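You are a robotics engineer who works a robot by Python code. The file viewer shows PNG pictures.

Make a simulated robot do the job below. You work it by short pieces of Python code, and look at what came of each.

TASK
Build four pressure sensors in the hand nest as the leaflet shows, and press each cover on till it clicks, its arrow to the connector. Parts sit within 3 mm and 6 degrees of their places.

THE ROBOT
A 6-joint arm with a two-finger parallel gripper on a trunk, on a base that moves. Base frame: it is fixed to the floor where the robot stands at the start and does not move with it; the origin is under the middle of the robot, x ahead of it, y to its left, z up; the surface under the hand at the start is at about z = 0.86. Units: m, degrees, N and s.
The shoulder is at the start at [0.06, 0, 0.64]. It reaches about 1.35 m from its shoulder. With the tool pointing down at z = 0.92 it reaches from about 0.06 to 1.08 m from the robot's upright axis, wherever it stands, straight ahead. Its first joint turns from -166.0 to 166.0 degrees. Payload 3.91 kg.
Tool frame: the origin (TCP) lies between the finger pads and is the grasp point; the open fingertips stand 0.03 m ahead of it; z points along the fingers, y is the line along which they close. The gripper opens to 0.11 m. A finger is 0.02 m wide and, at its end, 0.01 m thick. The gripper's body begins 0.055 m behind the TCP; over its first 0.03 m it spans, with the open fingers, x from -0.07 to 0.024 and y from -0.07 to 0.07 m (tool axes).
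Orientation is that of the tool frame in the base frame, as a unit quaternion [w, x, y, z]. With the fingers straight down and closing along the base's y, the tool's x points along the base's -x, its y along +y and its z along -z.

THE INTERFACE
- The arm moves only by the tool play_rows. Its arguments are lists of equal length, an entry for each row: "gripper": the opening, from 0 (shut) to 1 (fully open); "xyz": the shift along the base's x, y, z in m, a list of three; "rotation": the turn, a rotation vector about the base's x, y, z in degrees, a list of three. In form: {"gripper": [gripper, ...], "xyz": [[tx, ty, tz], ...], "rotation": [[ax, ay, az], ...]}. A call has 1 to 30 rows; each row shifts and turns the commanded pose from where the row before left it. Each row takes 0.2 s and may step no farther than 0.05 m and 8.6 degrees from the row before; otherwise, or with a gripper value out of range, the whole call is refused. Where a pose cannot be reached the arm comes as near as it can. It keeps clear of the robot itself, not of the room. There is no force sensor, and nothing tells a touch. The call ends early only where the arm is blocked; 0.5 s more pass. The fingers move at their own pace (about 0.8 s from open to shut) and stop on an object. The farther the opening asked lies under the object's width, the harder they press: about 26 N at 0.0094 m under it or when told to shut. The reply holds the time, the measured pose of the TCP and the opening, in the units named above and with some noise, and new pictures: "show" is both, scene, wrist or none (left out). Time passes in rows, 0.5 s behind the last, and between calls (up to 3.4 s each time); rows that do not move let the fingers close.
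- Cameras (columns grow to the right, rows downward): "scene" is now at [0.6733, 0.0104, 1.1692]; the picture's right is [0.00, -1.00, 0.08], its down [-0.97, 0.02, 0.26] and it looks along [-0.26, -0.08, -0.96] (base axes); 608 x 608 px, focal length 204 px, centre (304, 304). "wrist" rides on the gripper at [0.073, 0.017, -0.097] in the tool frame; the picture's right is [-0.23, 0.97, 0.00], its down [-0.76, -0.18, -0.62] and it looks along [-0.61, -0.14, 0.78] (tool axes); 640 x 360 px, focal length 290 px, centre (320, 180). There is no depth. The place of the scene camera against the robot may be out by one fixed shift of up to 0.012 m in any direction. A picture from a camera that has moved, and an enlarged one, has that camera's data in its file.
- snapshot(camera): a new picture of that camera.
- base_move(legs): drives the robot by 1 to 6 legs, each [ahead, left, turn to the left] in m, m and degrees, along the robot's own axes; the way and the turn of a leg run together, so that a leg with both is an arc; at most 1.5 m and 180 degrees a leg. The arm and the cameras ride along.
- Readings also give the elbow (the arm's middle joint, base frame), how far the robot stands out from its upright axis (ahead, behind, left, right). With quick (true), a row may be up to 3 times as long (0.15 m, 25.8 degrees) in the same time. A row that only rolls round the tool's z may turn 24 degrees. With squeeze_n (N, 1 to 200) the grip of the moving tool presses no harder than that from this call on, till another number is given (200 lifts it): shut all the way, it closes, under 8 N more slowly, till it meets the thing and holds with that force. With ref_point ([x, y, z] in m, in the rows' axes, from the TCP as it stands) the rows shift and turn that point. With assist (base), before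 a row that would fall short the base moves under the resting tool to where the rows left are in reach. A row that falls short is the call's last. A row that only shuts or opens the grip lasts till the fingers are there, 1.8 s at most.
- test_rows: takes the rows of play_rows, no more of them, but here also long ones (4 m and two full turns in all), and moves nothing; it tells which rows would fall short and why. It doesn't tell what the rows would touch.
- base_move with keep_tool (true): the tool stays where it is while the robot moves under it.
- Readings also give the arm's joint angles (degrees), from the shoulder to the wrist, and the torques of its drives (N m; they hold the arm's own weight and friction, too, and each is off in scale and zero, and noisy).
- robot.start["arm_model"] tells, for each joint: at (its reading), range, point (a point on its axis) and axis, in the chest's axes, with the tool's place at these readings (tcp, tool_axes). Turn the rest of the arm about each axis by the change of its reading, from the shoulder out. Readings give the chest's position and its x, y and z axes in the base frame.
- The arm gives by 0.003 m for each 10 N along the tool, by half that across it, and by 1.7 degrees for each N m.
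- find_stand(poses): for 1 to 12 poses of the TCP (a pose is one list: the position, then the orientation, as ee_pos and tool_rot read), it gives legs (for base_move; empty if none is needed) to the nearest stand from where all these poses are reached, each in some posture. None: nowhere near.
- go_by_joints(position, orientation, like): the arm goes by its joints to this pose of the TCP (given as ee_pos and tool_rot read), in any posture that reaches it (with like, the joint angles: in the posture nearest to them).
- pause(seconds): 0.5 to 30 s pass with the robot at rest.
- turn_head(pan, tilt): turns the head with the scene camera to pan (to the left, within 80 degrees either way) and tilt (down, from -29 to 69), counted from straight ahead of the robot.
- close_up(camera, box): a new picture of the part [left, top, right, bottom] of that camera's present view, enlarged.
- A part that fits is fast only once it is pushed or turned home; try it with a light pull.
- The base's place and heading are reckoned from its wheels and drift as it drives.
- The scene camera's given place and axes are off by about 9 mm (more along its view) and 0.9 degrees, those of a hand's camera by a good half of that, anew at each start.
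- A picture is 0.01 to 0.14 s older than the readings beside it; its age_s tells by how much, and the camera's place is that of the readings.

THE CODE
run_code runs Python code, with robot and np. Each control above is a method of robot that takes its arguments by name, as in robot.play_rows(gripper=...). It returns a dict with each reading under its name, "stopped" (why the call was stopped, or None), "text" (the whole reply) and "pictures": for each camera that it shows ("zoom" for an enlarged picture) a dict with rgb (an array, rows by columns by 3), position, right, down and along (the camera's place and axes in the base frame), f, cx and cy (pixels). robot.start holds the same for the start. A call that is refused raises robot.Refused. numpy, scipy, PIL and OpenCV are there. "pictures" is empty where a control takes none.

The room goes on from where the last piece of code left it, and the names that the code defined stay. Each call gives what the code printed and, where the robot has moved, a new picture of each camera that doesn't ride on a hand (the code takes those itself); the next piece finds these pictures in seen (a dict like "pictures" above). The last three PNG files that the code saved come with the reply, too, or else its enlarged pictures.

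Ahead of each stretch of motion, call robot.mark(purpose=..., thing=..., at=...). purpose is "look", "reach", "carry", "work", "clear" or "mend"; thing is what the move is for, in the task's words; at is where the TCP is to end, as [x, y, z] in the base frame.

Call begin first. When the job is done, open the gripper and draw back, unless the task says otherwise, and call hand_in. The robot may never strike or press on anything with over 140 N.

Request:
begin()

```text
The code runs in /workdir/runs/start0.
time_s: 0.0
ee_pos: [0.5937, 0.02, 1.1558]
tool_rot: [0.0, 0.0, 1.0, 0.0]
width: 0.1103
joint angles: [-2.1, -4.8, 0.0, 86.1, 0.0, 98.6, 2.1]
joint torques: [-0.04, -20.01, -0.07, -21.13, -0.2, 0.03, -0.08]
elbow: [0.0578, -0.0004, 1.2351]
robot x, y, heading: [0.0003, 0.0034, -0.0]
stands out: [0.712, 0.305, 0.305, 0.305]
chest position: [0.0621, -0.0005, 0.6379]
chest axes: [[1.0, 0.0, -0.0026], [0.0, 1.0, -0.0001], [0.0026, 0.0001, 1.0]]
head pan, tilt: [-4.6, 14.8]
at 0 s; pictures: scene
```

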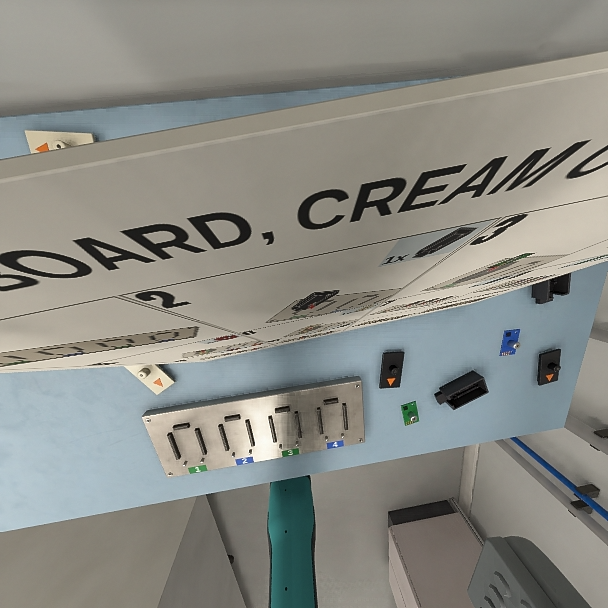

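```python
import json
from PIL import Image
for k,v in robot.start.items():
    if k not in ('pictures',): print(k, v)
r=robot.snapshot(camera='wrist')
print(r['text'])
for k,p in r['pictures'].items():
    print(k,{a:b for a,b in p.items() if a!='rgb'})
    Image.fromarray(p['rgb']).save('w0.png')
r=robot.snapshot(camera='scene')
for k,p in r['pictures'].items():
    print(k,{a:b for a,b in p.items() if a!='rgb'})
    Image.fromarray(p['rgb']).resize((1216,1216),Image.LANCZOS).save('s0.png')
```

```text
stopped None
text time_s: 0.0
ee_pos: [0.5937, 0.02, 1.1558]
tool_rot: [0.0, 0.0, 1.0, 0.0]
width: 0.1103
joint angles: [-2.1, -4.8, 0.0, 86.1, 0.0, 98.6, 2.1]
joint torques: [-0.04, -20.01, -0.07, -21.13, -0.2, 0.03, -0.08]
elbow: [0.0578, -0.0004, 1.2351]
robot x, y, heading: [0.0003, 0.0034, -0.0]
stands out: [0.712, 0.305, 0.305, 0.305]
chest position: [0.0621, -0.0005, 0.6379]
chest axes: [[1.0, 0.0, -0.0026], [0.0, 1.0, -0.0001], [0.0026, 0.0001, 1.0]]
head pan, tilt: [-4.6, 14.8]
time_s 0.0
ee_pos [0.5937, 0.02, 1.1558]
tool_rot [0.0, 0.0, 1.0, 0.0]
width 0.1103
joint angles [-2.1, -4.8, 0.0, 86.1, 0.0, 98.6, 2.1]
joint torques [-0.04, -20.01, -0.07, -21.13, -0.2, 0.03, -0.08]
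elbow [0.0578, -0.0004, 1.2351]
robot x, y, heading [0.0003, 0.0034, -0.0]
stands out [0.712, 0.305, 0.305, 0.305]
chest position [0.0621, -0.0005, 0.6379]
chest axes [[1.0, 0.0, -0.0026], [0.0, 1.0, -0.0001], [0.0026, 0.0001, 1.0]]
head pan, tilt [-4.6, 14.8]
arm_model {'at': [-2.13, -4.78, 0.0, 86.05, 0.0, 98.63, 2.14], 'range': [[-164.0, 164.0], [-84.0, 118.0], [0.0, 0.0], [2.0, 147.0], [-164.0, 164.0], [-115.0, 115.0], [-172.0, 172.0]], 'point': [[-0.0013, 0.0, -0.1493], [-0.0016, 0.0, 0.0007], [-0.0169, -0.0006, 0.1779], [-0.0065, -0.0002, 0.5953], [0.1593, 0.006, 0.668], [0.5267, 0.0197, 0.7253], [0.527, 0.0197, 0.6553]], 'axis': [[0.0026, 0.0001, -1.0], [-0.0372, 0.9993, 0.0], [0.0, 0.0, 0.0], [-0.0372, 0.9993, 0.0], [0.9873, 0.0368, 0.1542], [-0.0372, 0.9993, -0.0001], [0.0042, 0.0001, -1.0]], 'slides': [False, False, False, False, False, False, False], 'tcp': [0.5275, 0.0197, 0.5204], 'tool_axes': [[-1.0, 0.0001, -0.0042], [0.0001, 1.0, 0.0001], [0.0042, 0.0001, -1.0]]}
taken
wrist {'position': array([0.5212, 0.0374, 1.2522]), 'right': array([ 0.2278,  0.9737, -0.0023]), 'down': array([ 0.7625, -0.1769,  0.6223]), 'along': array([ 0.6056, -0.1435, -0.7827]), 'f': 290.4, 'cx': 320.0, 'cy': 180.0, 'age_s': 0.038}
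scene {'position': array([0.6733, 0.0104, 1.1692]), 'right': array([ 0.    , -0.9968,  0.0802]), 'down': array([-0.9665,  0.0206,  0.256 ]), 'along': array([-0.2568, -0.0775, -0.9633]), 'f': 203.8, 'cx': 304.0, 'cy': 304.0, 'age_s': 0.035}
at 0 s; pictures: w0.png, s0.png
```

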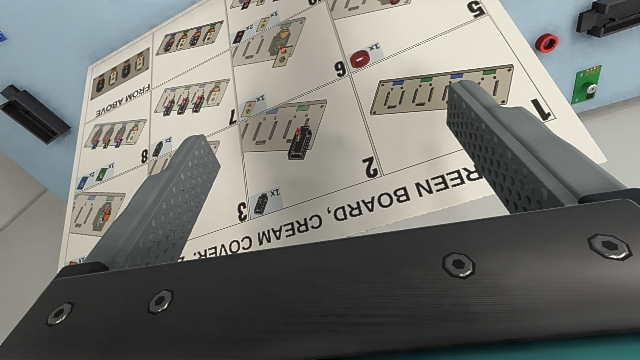

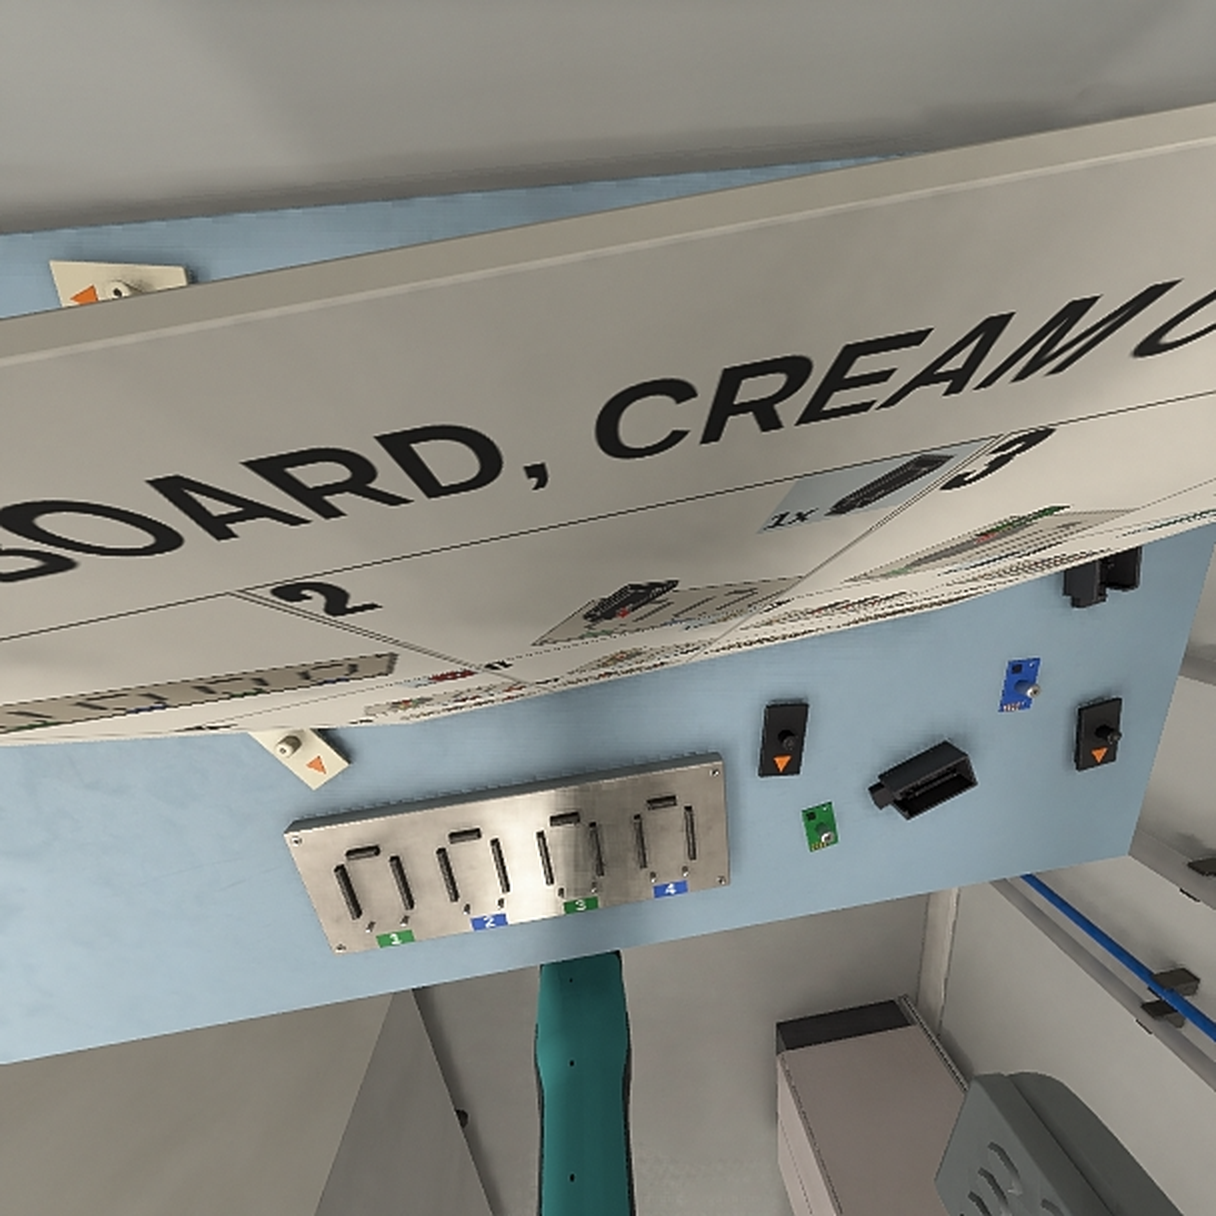

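```python
def cu(cam,box,name,rot=0):
    r=robot.close_up(camera=cam,box=box)
    p=r['pictures']['zoom']
    im=Image.fromarray(p['rgb'])
    if rot: im=im.rotate(rot,expand=True)
    im.save(name)
    print(name,p['rgb'].shape,{a:b for a,b in p.items() if a!='rgb'})
    return p
p1=cu('wrist',[320,0,620,220],'a.png',180)
p2=cu('wrist',[180,0,420,240],'b.png',180)
p3=cu('wrist',[40,0,280,270],'c.png',180)
```

```text
a.png (360, 640, 3) {'position': array([0.5212, 0.0374, 1.2522]), 'right': array([ 0.2278,  0.9737, -0.0023]), 'down': array([ 0.7625, -0.1769,  0.6223]), 'along': array([ 0.6056, -0.1435, -0.7827]), 'f': 475.2, 'cx': 116.4, 'cy': 294.5, 'age_s': 0.038}
b.png (360, 640, 3) {'position': array([0.5212, 0.0374, 1.2522]), 'right': array([ 0.2278,  0.9737, -0.0023]), 'down': array([ 0.7625, -0.1769,  0.6223]), 'along': array([ 0.6056, -0.1435, -0.7827]), 'f': 435.6, 'cx': 350.0, 'cy': 270.0, 'age_s': 0.038}
c.png (360, 640, 3) {'position': array([0.5212, 0.0374, 1.2522]), 'right': array([ 0.2278,  0.9737, -0.0023]), 'down': array([ 0.7625, -0.1769,  0.6223]), 'along': array([ 0.6056, -0.1435, -0.7827]), 'f': 387.2, 'cx': 426.7, 'cy': 240.0, 'age_s': 0.038}
at 0 s; pictures: a.png, b.png, c.png
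```

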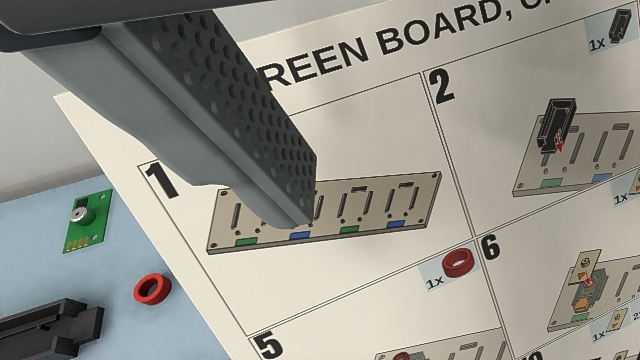

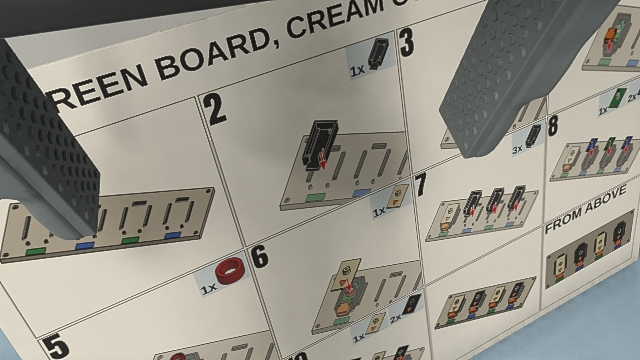

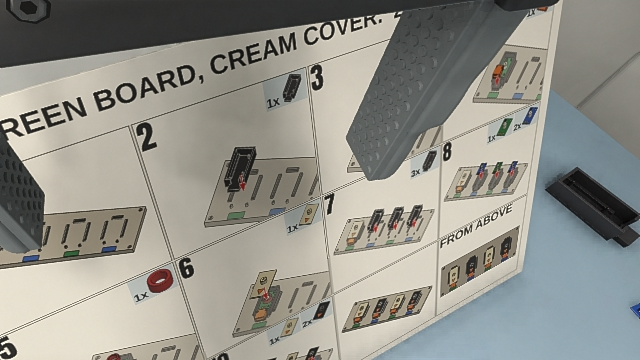

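```python
import cv2
from scipy.spatial.transform import Rotation as Rot
def ray(p,u,v):
    d=np.array(p['along'])+np.array(p['right'])*(u-p['cx'])/p['f']+np.array(p['down'])*(v-p['cy'])/p['f']
    return d
def bp(p,u,v,z):
    d=ray(p,u,v); o=np.array(p['position'])
    return o+d*(z-o[2])/d[2]
def proj(p,X):
    X=np.asarray(X,float)-np.array(p['position'])
    z=X@np.array(p['along'])
    return np.stack([p['cx']+p['f']*(X@np.array(p['right']))/z,p['cy']+p['f']*(X@np.array(p['down']))/z],-1)
def ortho(p,x0,x1,y0,y1,z,res=0.001,grid=0.05,name=None):
    xs=np.arange(x1,x0,-res); ys=np.arange(y1,y0,-res)
    X=np.stack(list(np.meshgrid(xs,ys,indexing='ij'))+[np.full((len(xs),len(ys)),z)],-1)
    uv=proj(p,X).astype(np.float32)
    dep=(X-np.array(p['position']))@np.array(p['along'])
    im=cv2.remap(p['rgb'],uv[...,0]-0.5,uv[...,1]-0.5,cv2.INTER_CUBIC)
    im[dep<=0]=0
    im=im.copy()
    if grid:
        for x in np.arange(np.ceil(x0/grid)*grid,x1,grid):
            r=int(round((x1-x)/res)); cv2.line(im,(0,r),(12,r),(255,255,0),1); cv2.putText(im,'%.2f'%x,(14,r+4),0,0.4,(255,255,0),1)
        for y in np.arange(np.ceil(y0/grid)*grid,y1,grid):
            c=int(round((y1-y)/res)); cv2.line(im,(c,0),(c,12),(255,255,0),1); cv2.putText(im,'%.2f'%y,(c-14,24),0,0.4,(255,255,0),1)
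    if name: Image.fromarray(im).save(name)
    return im
S0=robot.snapshot(camera='scene')['pictures']['scene']
W0=robot.snapshot(camera='wrist')['pictures']['wrist']
ortho(S0,0.2,1.1,-0.65,0.65,0.86,name='a.png')
ortho(W0,0.2,1.1,-0.65,0.65,0.86,name='b.png');
```

```text
at 0 s; pictures: a.png, b.png
```

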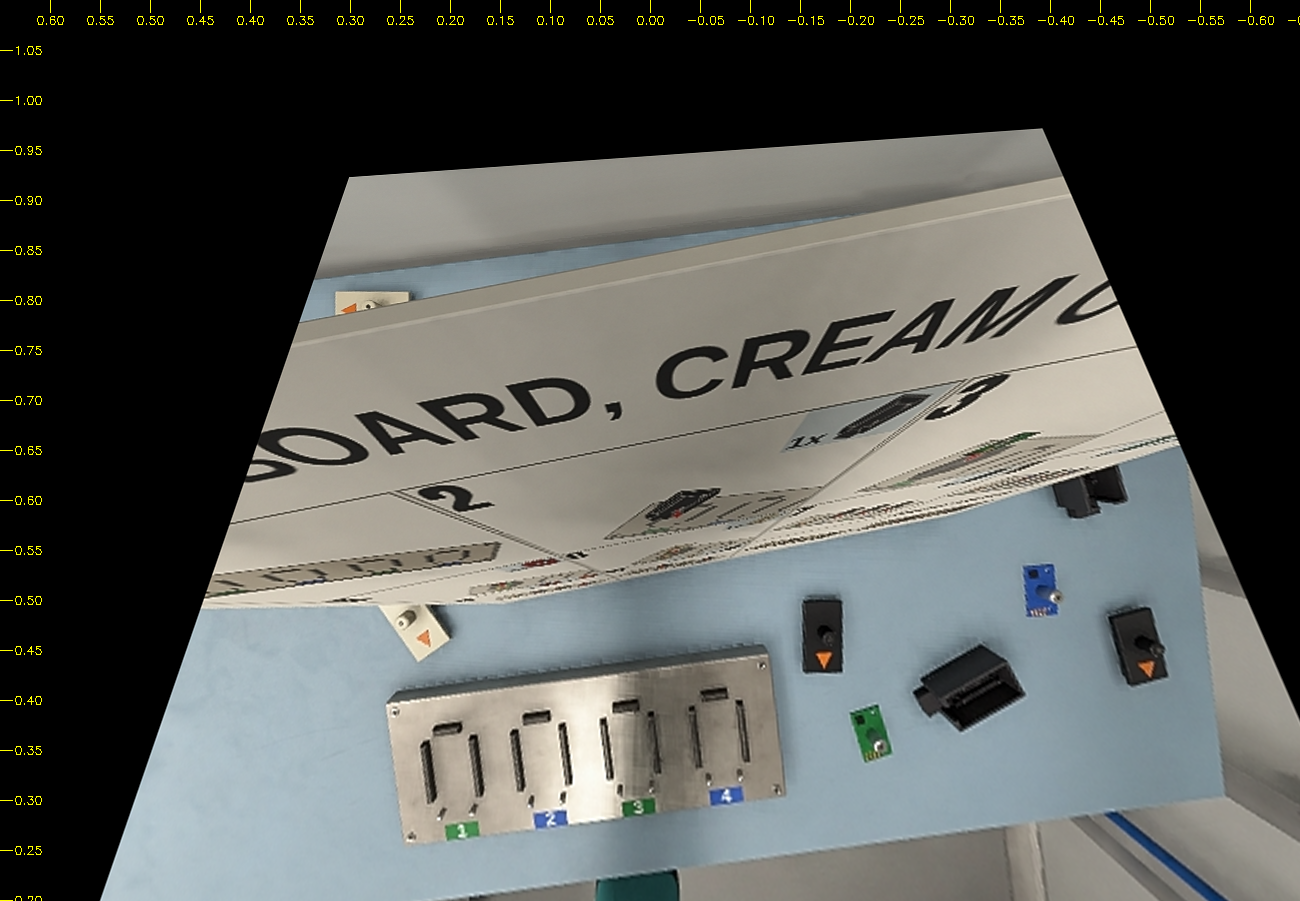

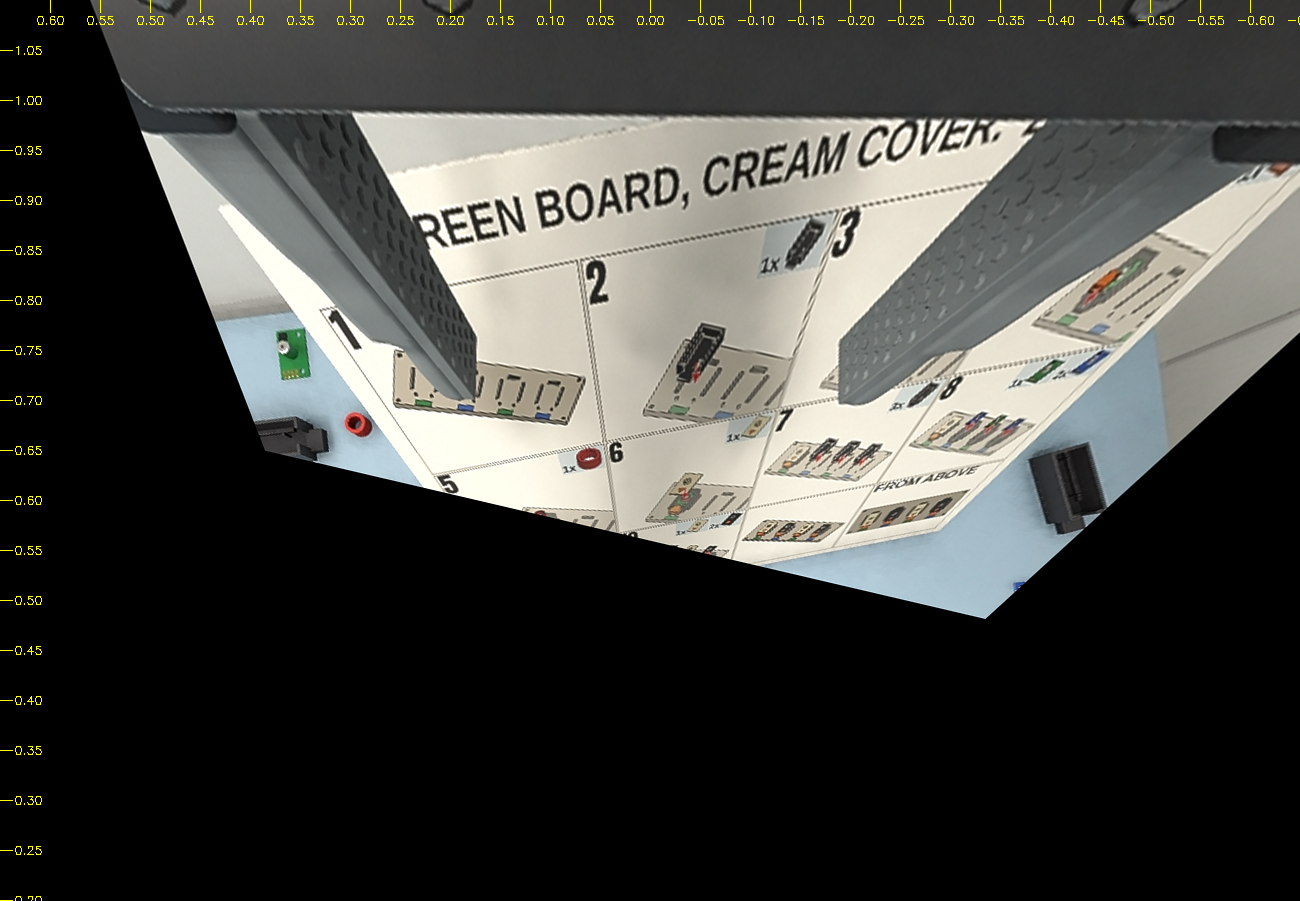

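```python
robot.mark(purpose='look',thing='leaflet and parts',at=[0.43,0.21,1.156])
r=robot.base_move(legs=[[-0.16,0.19,0]])
print(r['text'])
S1=r['pictures']['scene']
print({a:b for a,b in S1.items() if a!='rgb'})
W1=robot.snapshot(camera='wrist')['pictures']['wrist']
Image.fromarray(W1['rgb']).rotate(180).resize((1280,720),Image.LANCZOS).save('w.png')
```

```text
time_s: 1.9
ee_pos: [0.4358, 0.2092, 1.1556]
tool_rot: [-0.001, 0.0, 1.0, 0.0]
width: 0.1103
joint angles: [-2.1, -4.6, 0.0, 86.0, 0.0, 98.6, 2.1]
joint torques: [-0.83, -22.03, 0.35, -20.35, 0.04, 0.03, 0.04]
elbow: [-0.103, 0.1904, 1.2334]
robot x, y, heading: [-0.1643, 0.1918, -0.1]
stands out: [0.714, 0.305, 0.305, 0.305]
chest position: [-0.0986, 0.1893, 0.6398]
chest axes: [[1.0, 0.0, -0.0029], [0.0, 1.0, 0.0002], [0.0029, -0.0002, 1.0]]
head pan, tilt: [-4.6, 14.8]
{'position': array([0.515 , 0.1996, 1.1682]), 'right': array([ 0.    , -0.9968,  0.0805]), 'down': array([-0.9659,  0.0208,  0.2579]), 'along': array([-0.2587, -0.0777, -0.9628]), 'f': 203.8, 'cx': 304.0, 'cy': 304.0, 'age_s': 0.031}
at 2 s; pictures: scene, w.png
```

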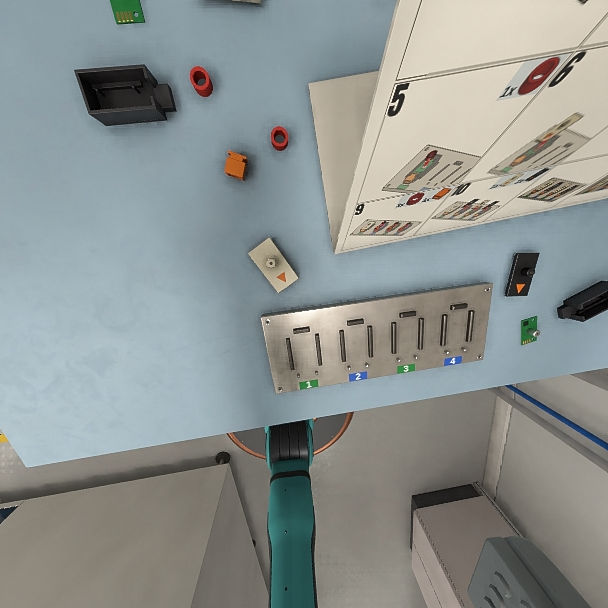

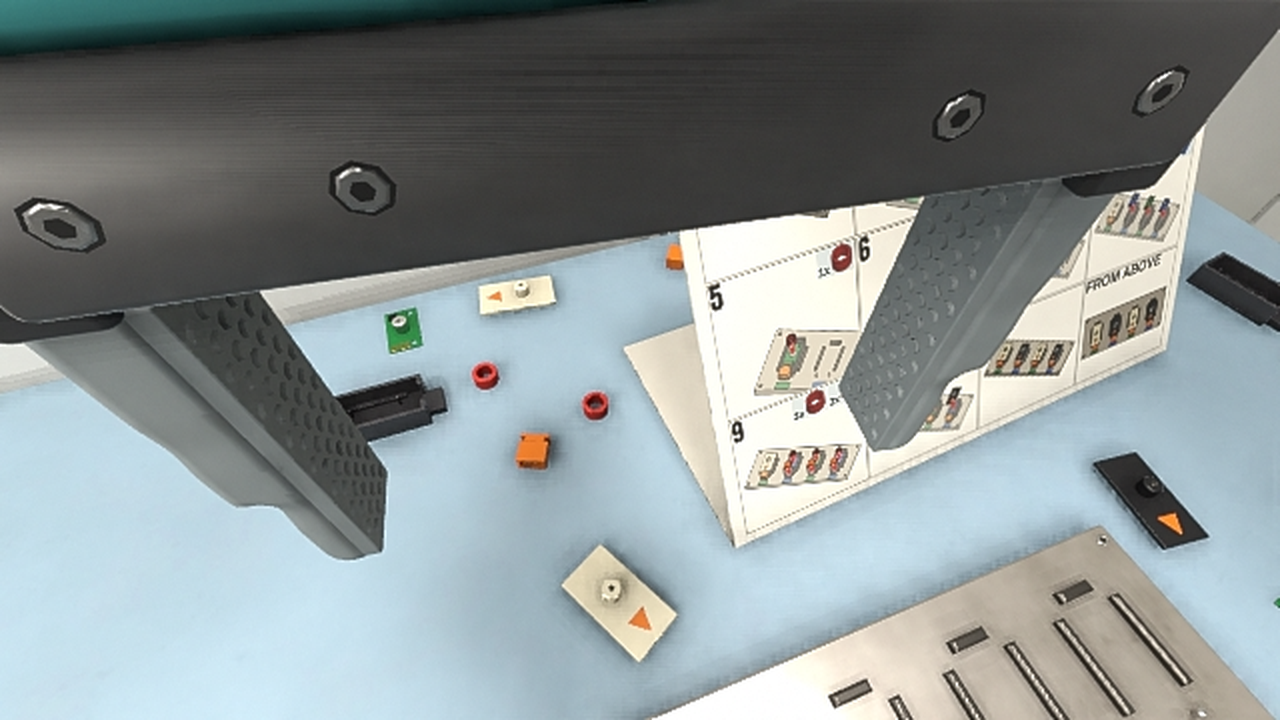

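```python
robot.mark(purpose='look',thing='leaflet',at=[0.436,0.209,1.156])
r=robot.turn_head(pan=-25,tilt=-25)
print(r['text'])
S2=r['pictures']['scene']
print({a:b for a,b in S2.items() if a!='rgb'})
Image.fromarray(S2['rgb']).resize((1216,1216),Image.LANCZOS).save('s.png')
```

```text
time_s: 3.3
ee_pos: [0.4347, 0.2092, 1.1568]
tool_rot: [0.0, 0.0, 1.0, 0.0]
width: 0.1103
joint angles: [-2.1, -4.7, 0.0, 86.0, 0.0, 98.7, 2.1]
joint torques: [0.63, -20.03, 0.49, -21.24, -0.03, -0.06, 0.0]
elbow: [-0.103, 0.1904, 1.2334]
robot x, y, heading: [-0.1642, 0.1917, -0.1]
stands out: [0.753, 0.305, 0.305, 0.305]
chest position: [-0.0987, 0.1894, 0.6398]
chest axes: [[1.0, 0.0, -0.0026], [0.0, 1.0, -0.0001], [0.0026, 0.0001, 1.0]]
head pan, tilt: [-25.0, -24.9]
{'position': array([0.5904, 0.1697, 1.2009]), 'right': array([ 7.000e-04, -9.061e-01,  4.231e-01]), 'down': array([-0.9075, -0.1782, -0.3803]), 'along': array([ 0.42  , -0.3837, -0.8224]), 'f': 203.8, 'cx': 304.0, 'cy': 304.0, 'age_s': 0.026}
at 3 s; pictures: scene, s.png
```

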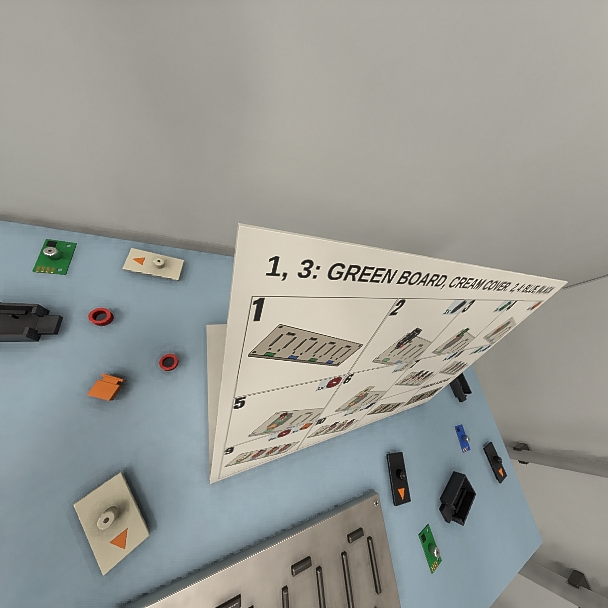

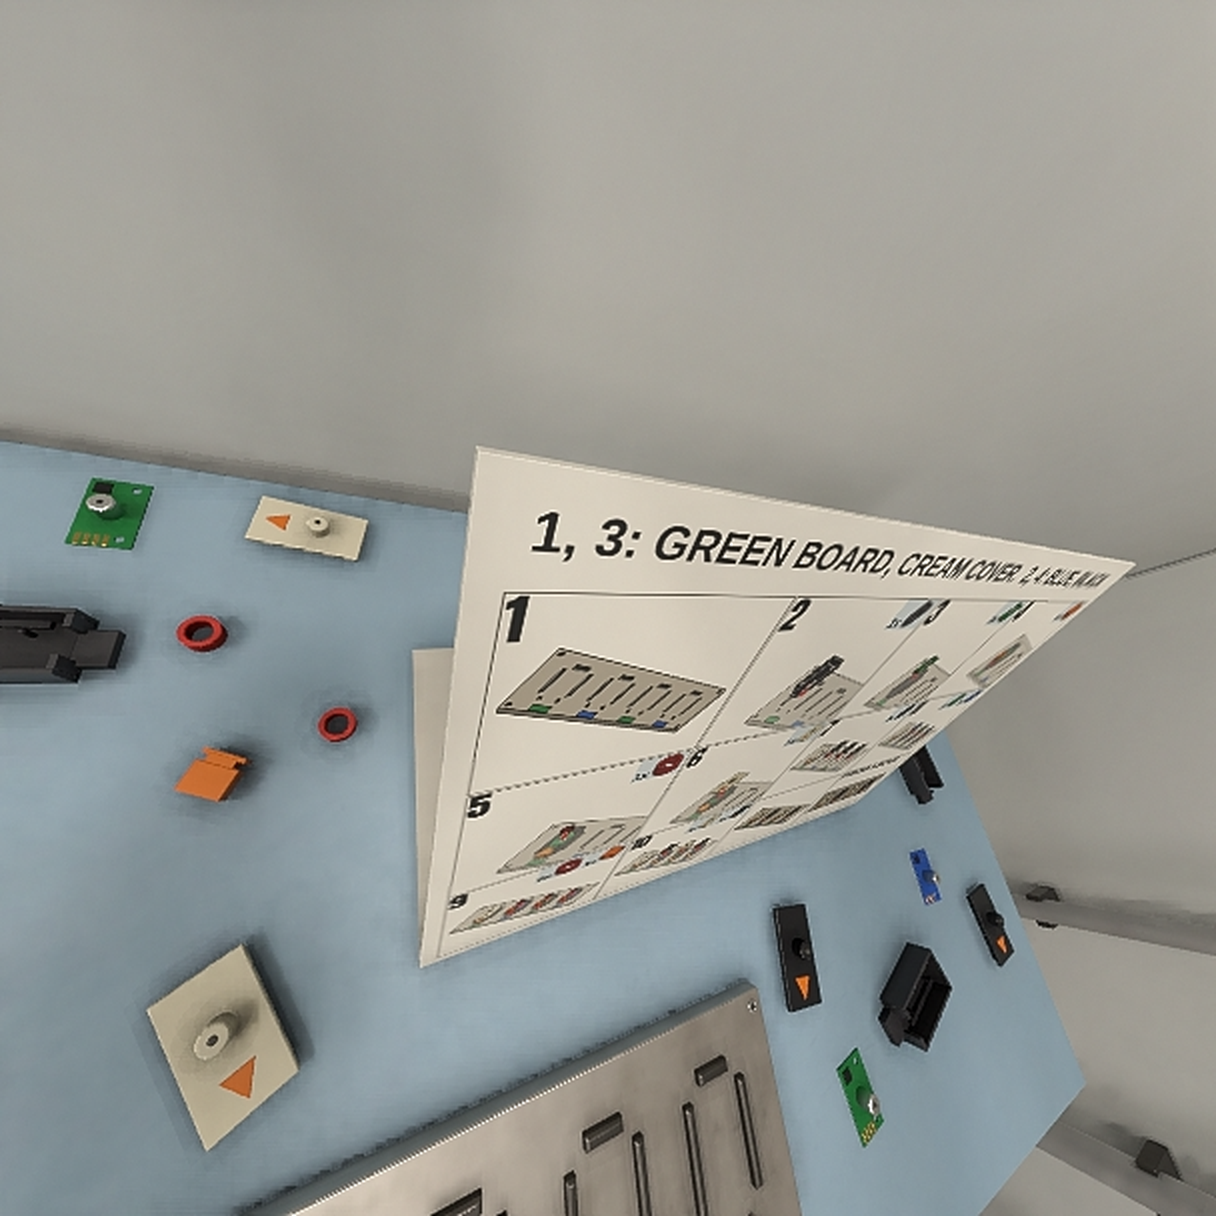

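```python
def zoom(cam,box):
    return robot.close_up(camera=cam,box=[float(b) for b in box])['pictures']['zoom']
# leaflet corners in S2 (px): TL,TR,BR,BL
src=np.float32([[238.5,224.5],[567.5,282],[428,403],[211,483]])
Wd,Hd=2100,1500
dst=np.float32([[0,0],[Wd,0],[Wd,Hd],[0,Hd]])
H=cv2.getPerspectiveTransform(dst,src)
gx,gy=np.meshgrid(np.arange(Wd),np.arange(Hd))
uv=cv2.perspectiveTransform(np.stack([gx,gy],-1).astype(np.float32).reshape(-1,1,2),H).reshape(Hd,Wd,2)
out=np.zeros((Hd,Wd,3),np.uint8)
for l in range(200,580,95):
    for t in range(220,490,95):
        m=(uv[...,0]>=l)&(uv[...,0]<l+95)&(uv[...,1]>=t)&(uv[...,1]<t+95)
        if m.sum()<10: continue
        z=zoom('scene',[l-3,t-3,l+98,t+98])
        s=z['f']/S2['f']
        mu=(uv[...,0]-304)*s+z['cx']-0.5; mv=(uv[...,1]-304)*s+z['cy']-0.5
        im=cv2.remap(z['rgb'],mu.astype(np.float32),mv.astype(np.float32),cv2.INTER_CUBIC)
        out[m]=im[m]
LEAF=out
Image.fromarray(out).resize((1400,1000),Image.LANCZOS).save('a.png')
Image.fromarray(out[150:1050,:1100]).save('b.png')
Image.fromarray(out[150:1050,1000:]).save('c.png')
```

```text
at 3 s; pictures: a.png, b.png, c.png
```

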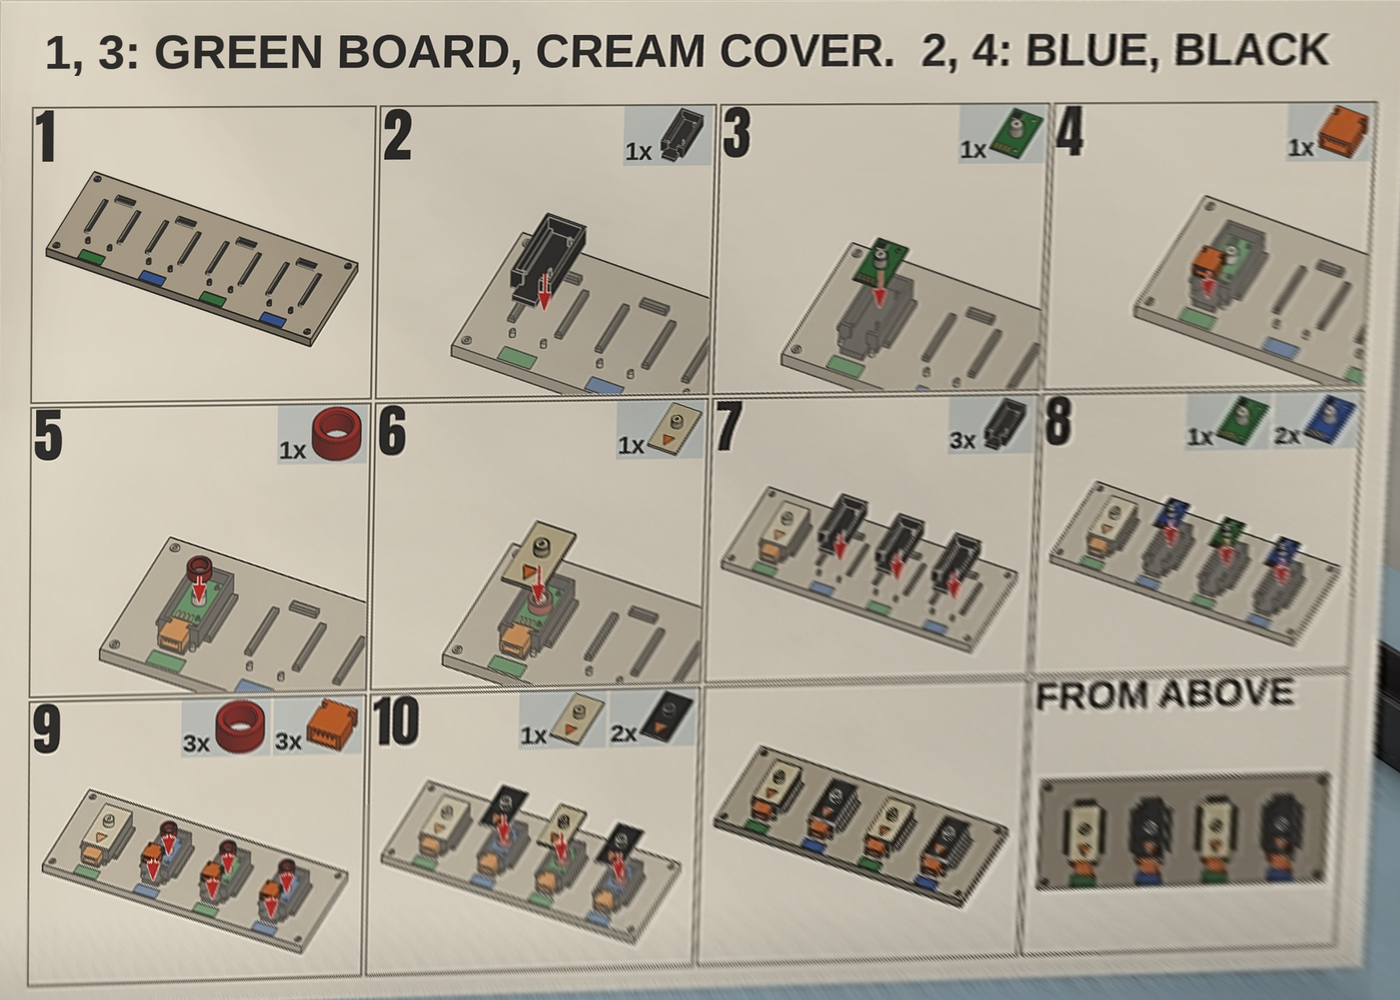

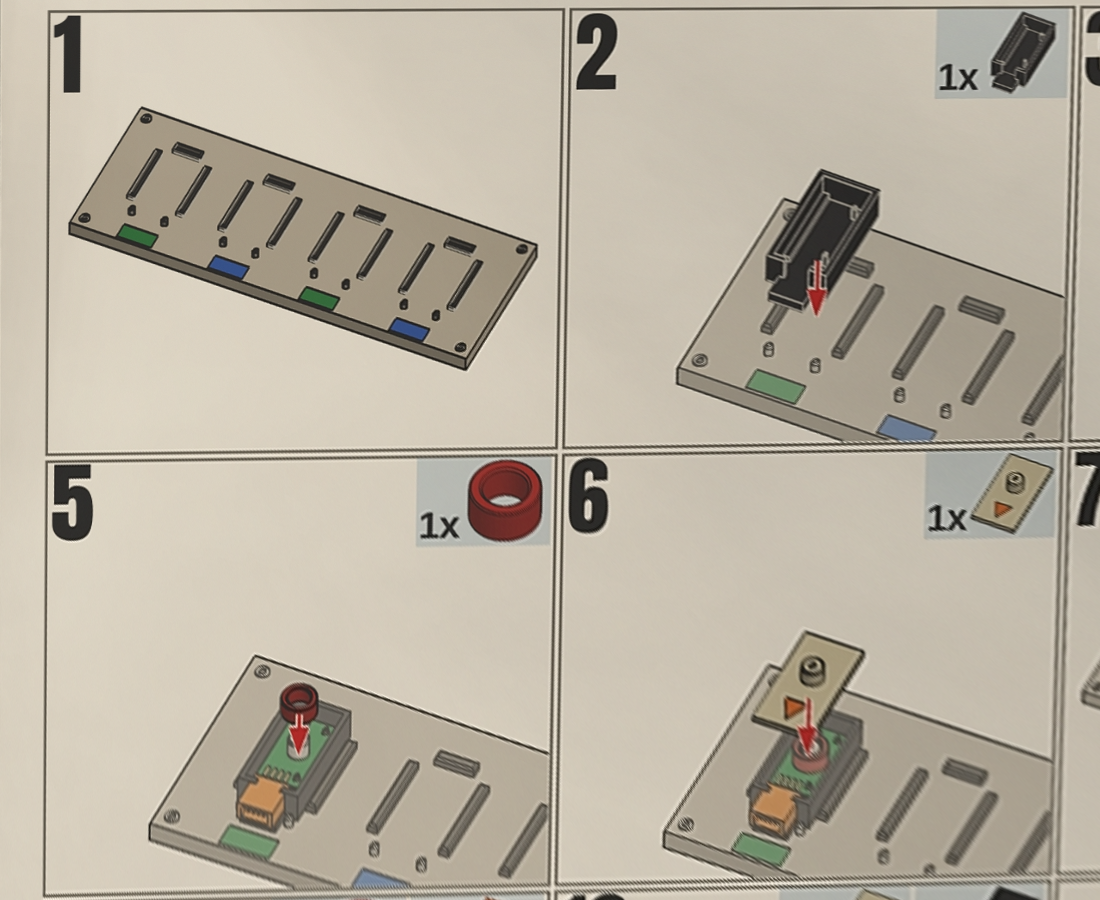

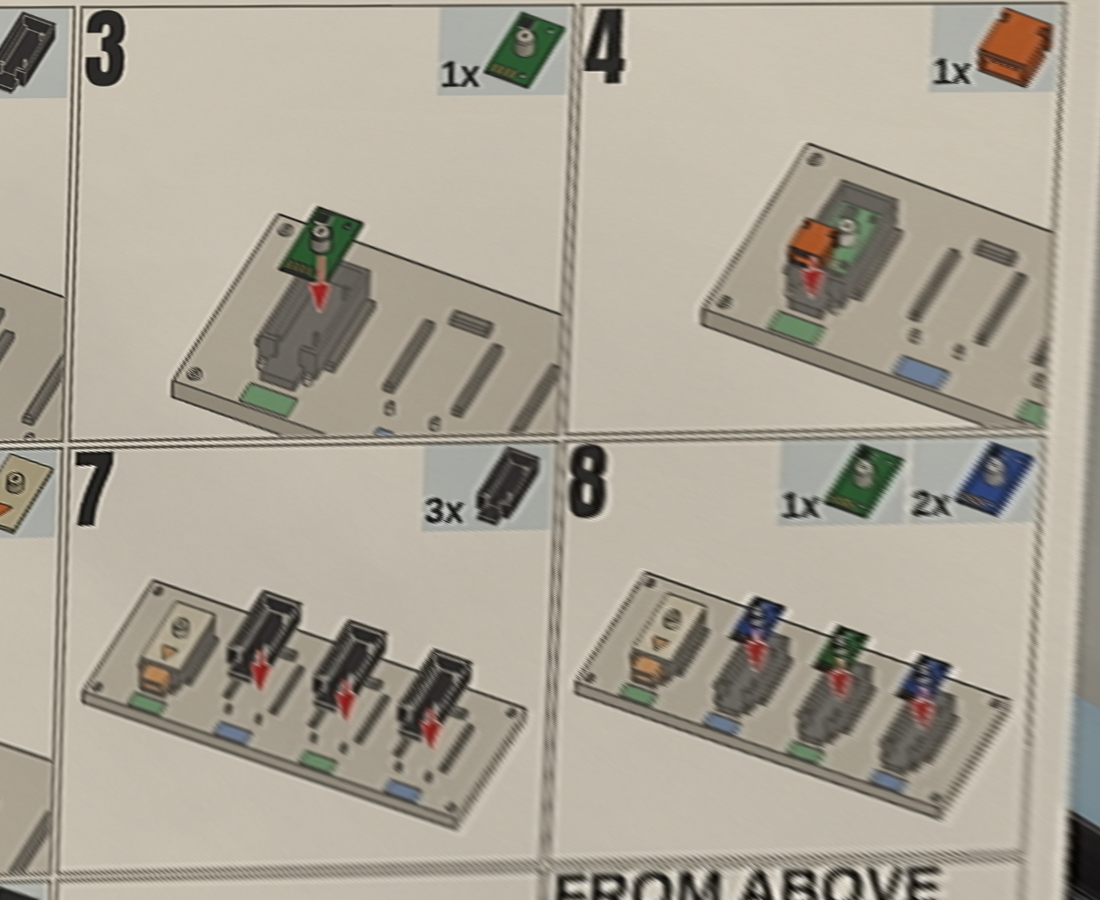

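```python
def tile(ims,name,cols=2):
    h=max(i.shape[0] for i in ims); w=max(i.shape[1] for i in ims)
    rows=(len(ims)+cols-1)//cols
    o=np.zeros((rows*h,cols*w,3),np.uint8)
    for k,i in enumerate(ims):
        o[(k//cols)*h:(k//cols)*h+i.shape[0],(k%cols)*w:(k%cols)*w+i.shape[1]]=i
    Image.fromarray(o).save(name)
def gam(im,g=0.6): return (255*(im/255.)**g).astype(np.uint8)
def zs(u,v,s=101): return zoom('scene',[max(0,u-s/2),v-s/2,max(0,u-s/2)+s,v+s/2])
def zw(u,v,s=107): return zoom('wrist',[u-s/2,v-s*9/32,u+s/2,v+s*9/32])
ims=[gam(zs(35,320)['rgb']),zs(55,255)['rgb'],zs(130,375)['rgb'],zs(112,522,115)['rgb']]
tile(ims,'a.png')
ims=[gam(zw(440,155)['rgb'])[::-1,::-1],zw(425,190)['rgb'][::-1,::-1],zw(360,145)['rgb'][::-1,::-1],zw(330,60,120)['rgb'][::-1,::-1],zw(310,225)['rgb'][::-1,::-1],zw(380,210)['rgb'][::-1,::-1]]
tile(ims,'b.png')
for i in range(4):
    r=robot.snapshot(camera='wrist'); print(r['ee_pos'],r['tool_rot'],r['pictures']['wrist']['position'],r['pictures']['wrist']['along'])
print(r.keys())
```

```text
Traceback (most recent call last):
  File "code7", line 17, in <module>
    r=robot.snapshot(camera='wrist'); print(r['ee_pos'],r['tool_rot'],r['pictures']['wrist']['position'],r['pictures']['wrist']['along'])
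                                            ~^^^^^^^^^^
KeyError: 'ee_pos'
at 3 s; pictures: a.png, b.png
```

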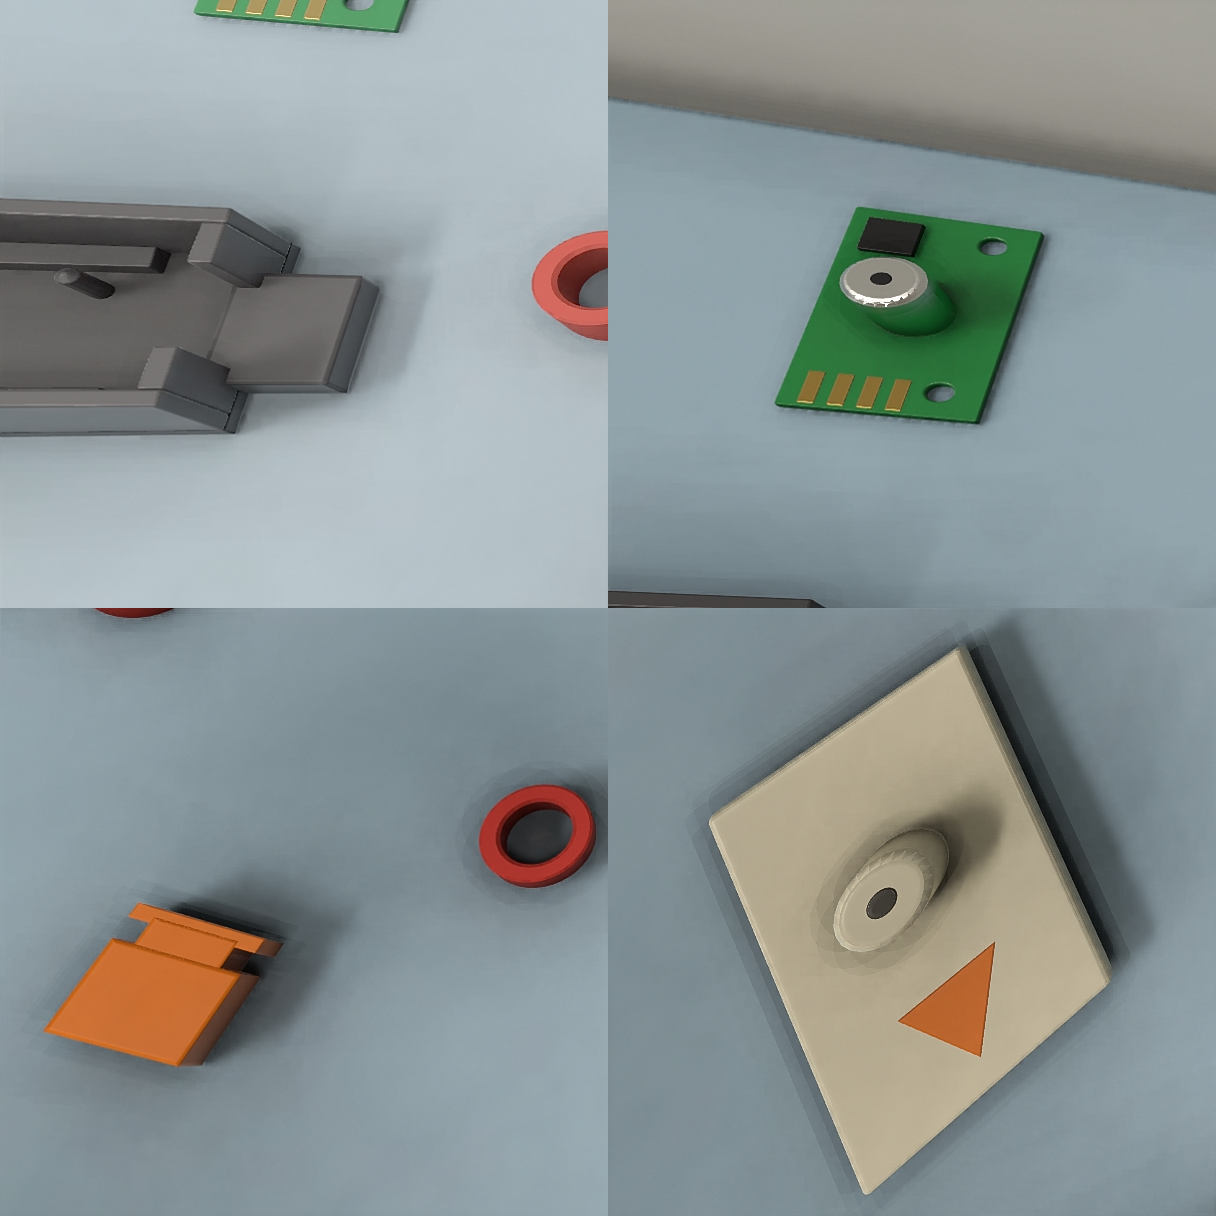

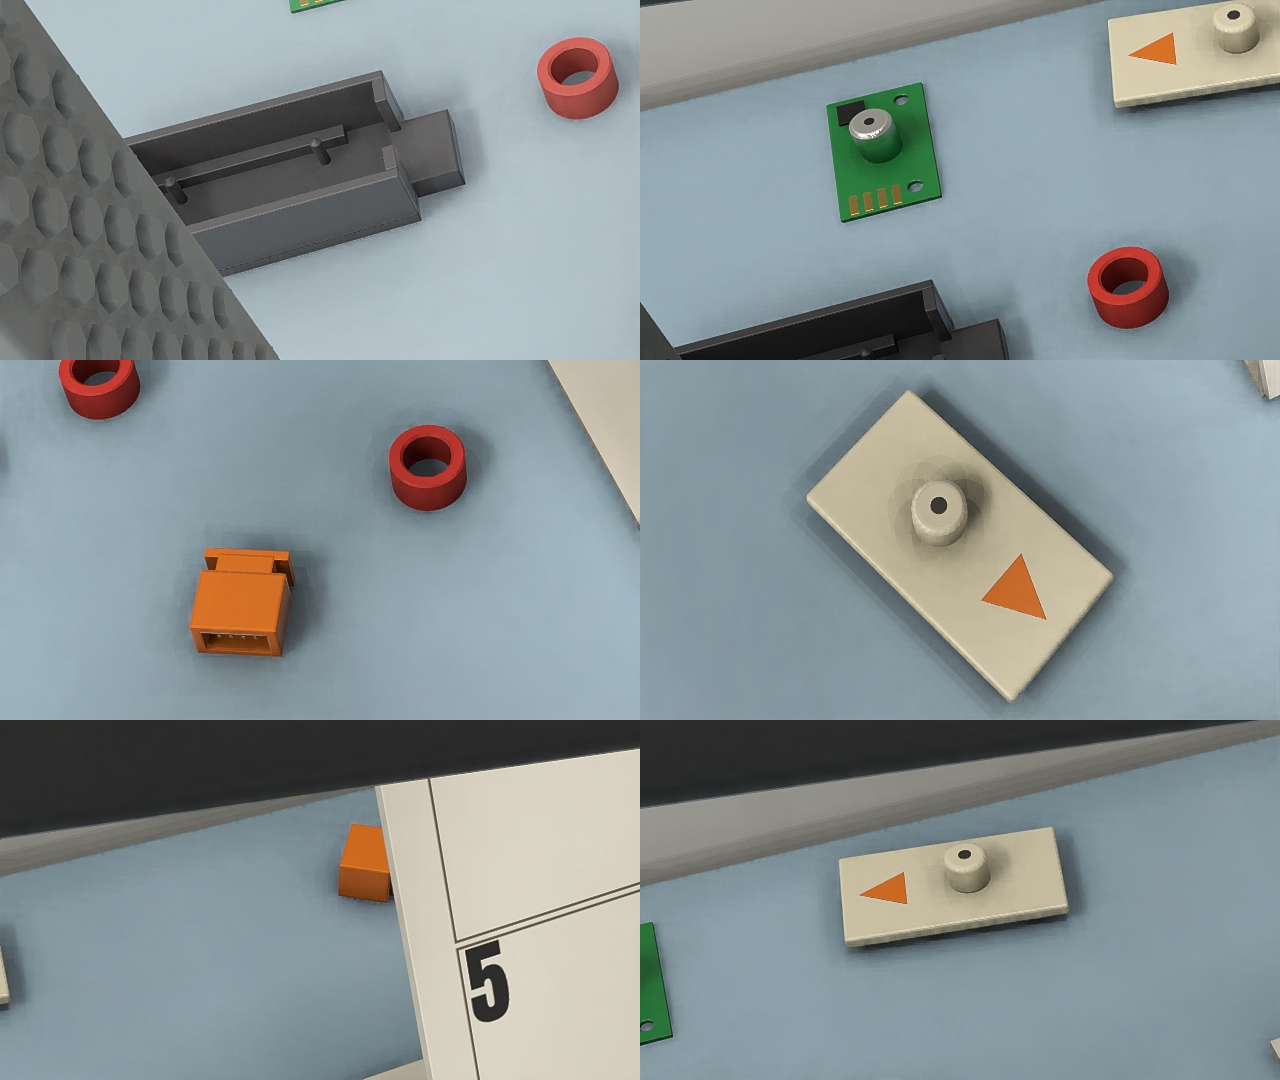

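```python
for i in range(4):
    r=robot.snapshot(camera='wrist'); p=r['pictures']['wrist']; print(p['position'],p['along'],p['right'])
print(r.keys(), r['text'])
ims=[zw(455,100,70),zw(205,150,70),zw(530,170,200),zw(140,210,200)]
for z in ims: print(z['f'],z['cx'],z['cy'],z['position'])
tile([cv2.resize(gam(z['rgb'],0.7),None,fx=1,fy=1) for z in ims],'a.png')
FT=ims
```

```text
[0.3607 0.226  1.2529] [ 0.6047 -0.1424 -0.7836] [ 0.2264  0.974  -0.0023]
[0.3607 0.226  1.2529] [ 0.6047 -0.1424 -0.7836] [ 0.2264  0.974  -0.0023]
[0.3607 0.226  1.2529] [ 0.6047 -0.1424 -0.7836] [ 0.2264  0.974  -0.0023]
[0.3607 0.226  1.2529] [ 0.6047 -0.1424 -0.7836] [ 0.2264  0.974  -0.0023]
dict_keys(['stopped', 'text', 'taken', 'pictures']) taken
2653.5 -913.5 911.0 [0.3607 0.226  1.2529]
2653.5 1370.8 454.1 [0.3607 0.226  1.2529]
929.3 -352.0 212.0 [0.3607 0.226  1.2529]
929.3 896.0 84.0 [0.3607 0.226  1.2529]
at 3 s; pictures: a.png
```

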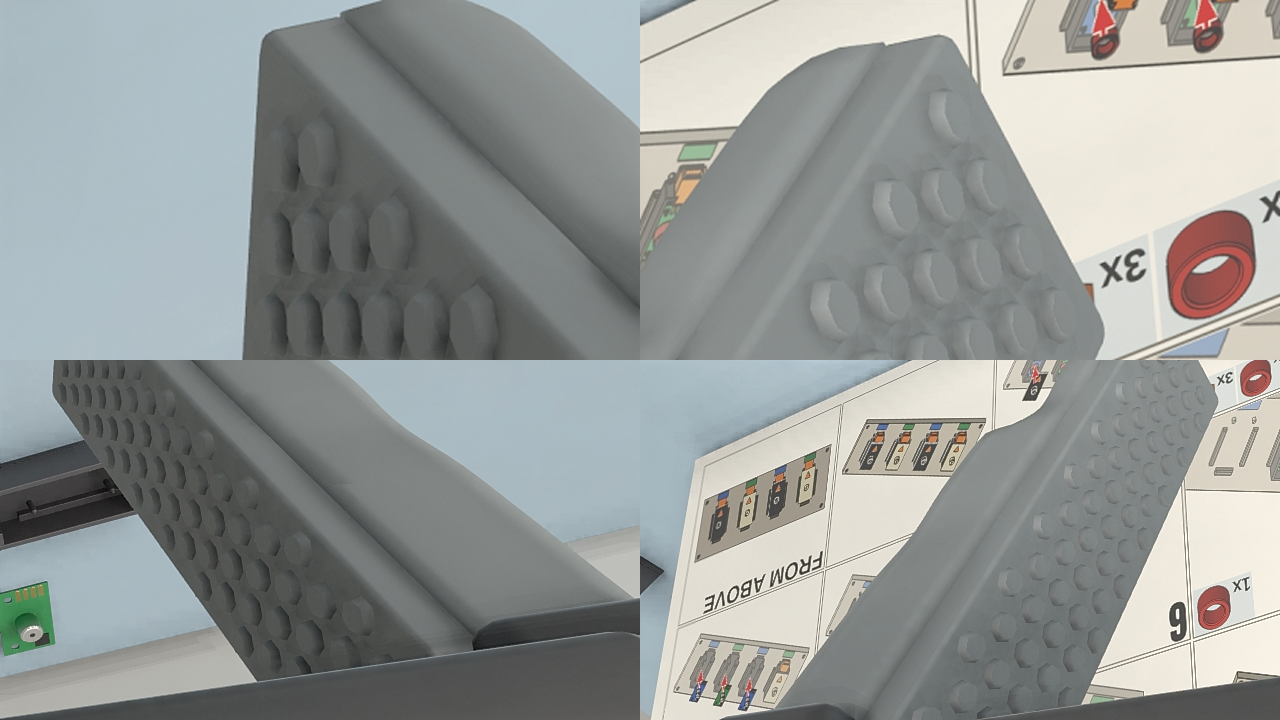

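```python
def gridim(im,step=50):
    im=im.copy()
    for x in range(0,im.shape[1],step):
        for y in range(0,im.shape[0],step):
            cv2.drawMarker(im,(x,y),(255,255,0),cv2.MARKER_CROSS,5,1)
    return im
ims=[zw(470,112,128),zw(190,158,128)]
for z in ims: print(z['f'],z['cx'],z['cy'],z['position'])
tile([cv2.resize(gam(z['rgb'],0.8),None,fx=2,fy=2,interpolation=cv2.INTER_CUBIC) for z in ims],'a.png',cols=1)
FT=ims
```

```text
1452.1 -430.0 520.0 [0.3607 0.226  1.2529]
1452.1 970.0 290.0 [0.3607 0.226  1.2529]
at 3 s; pictures: a.png
```

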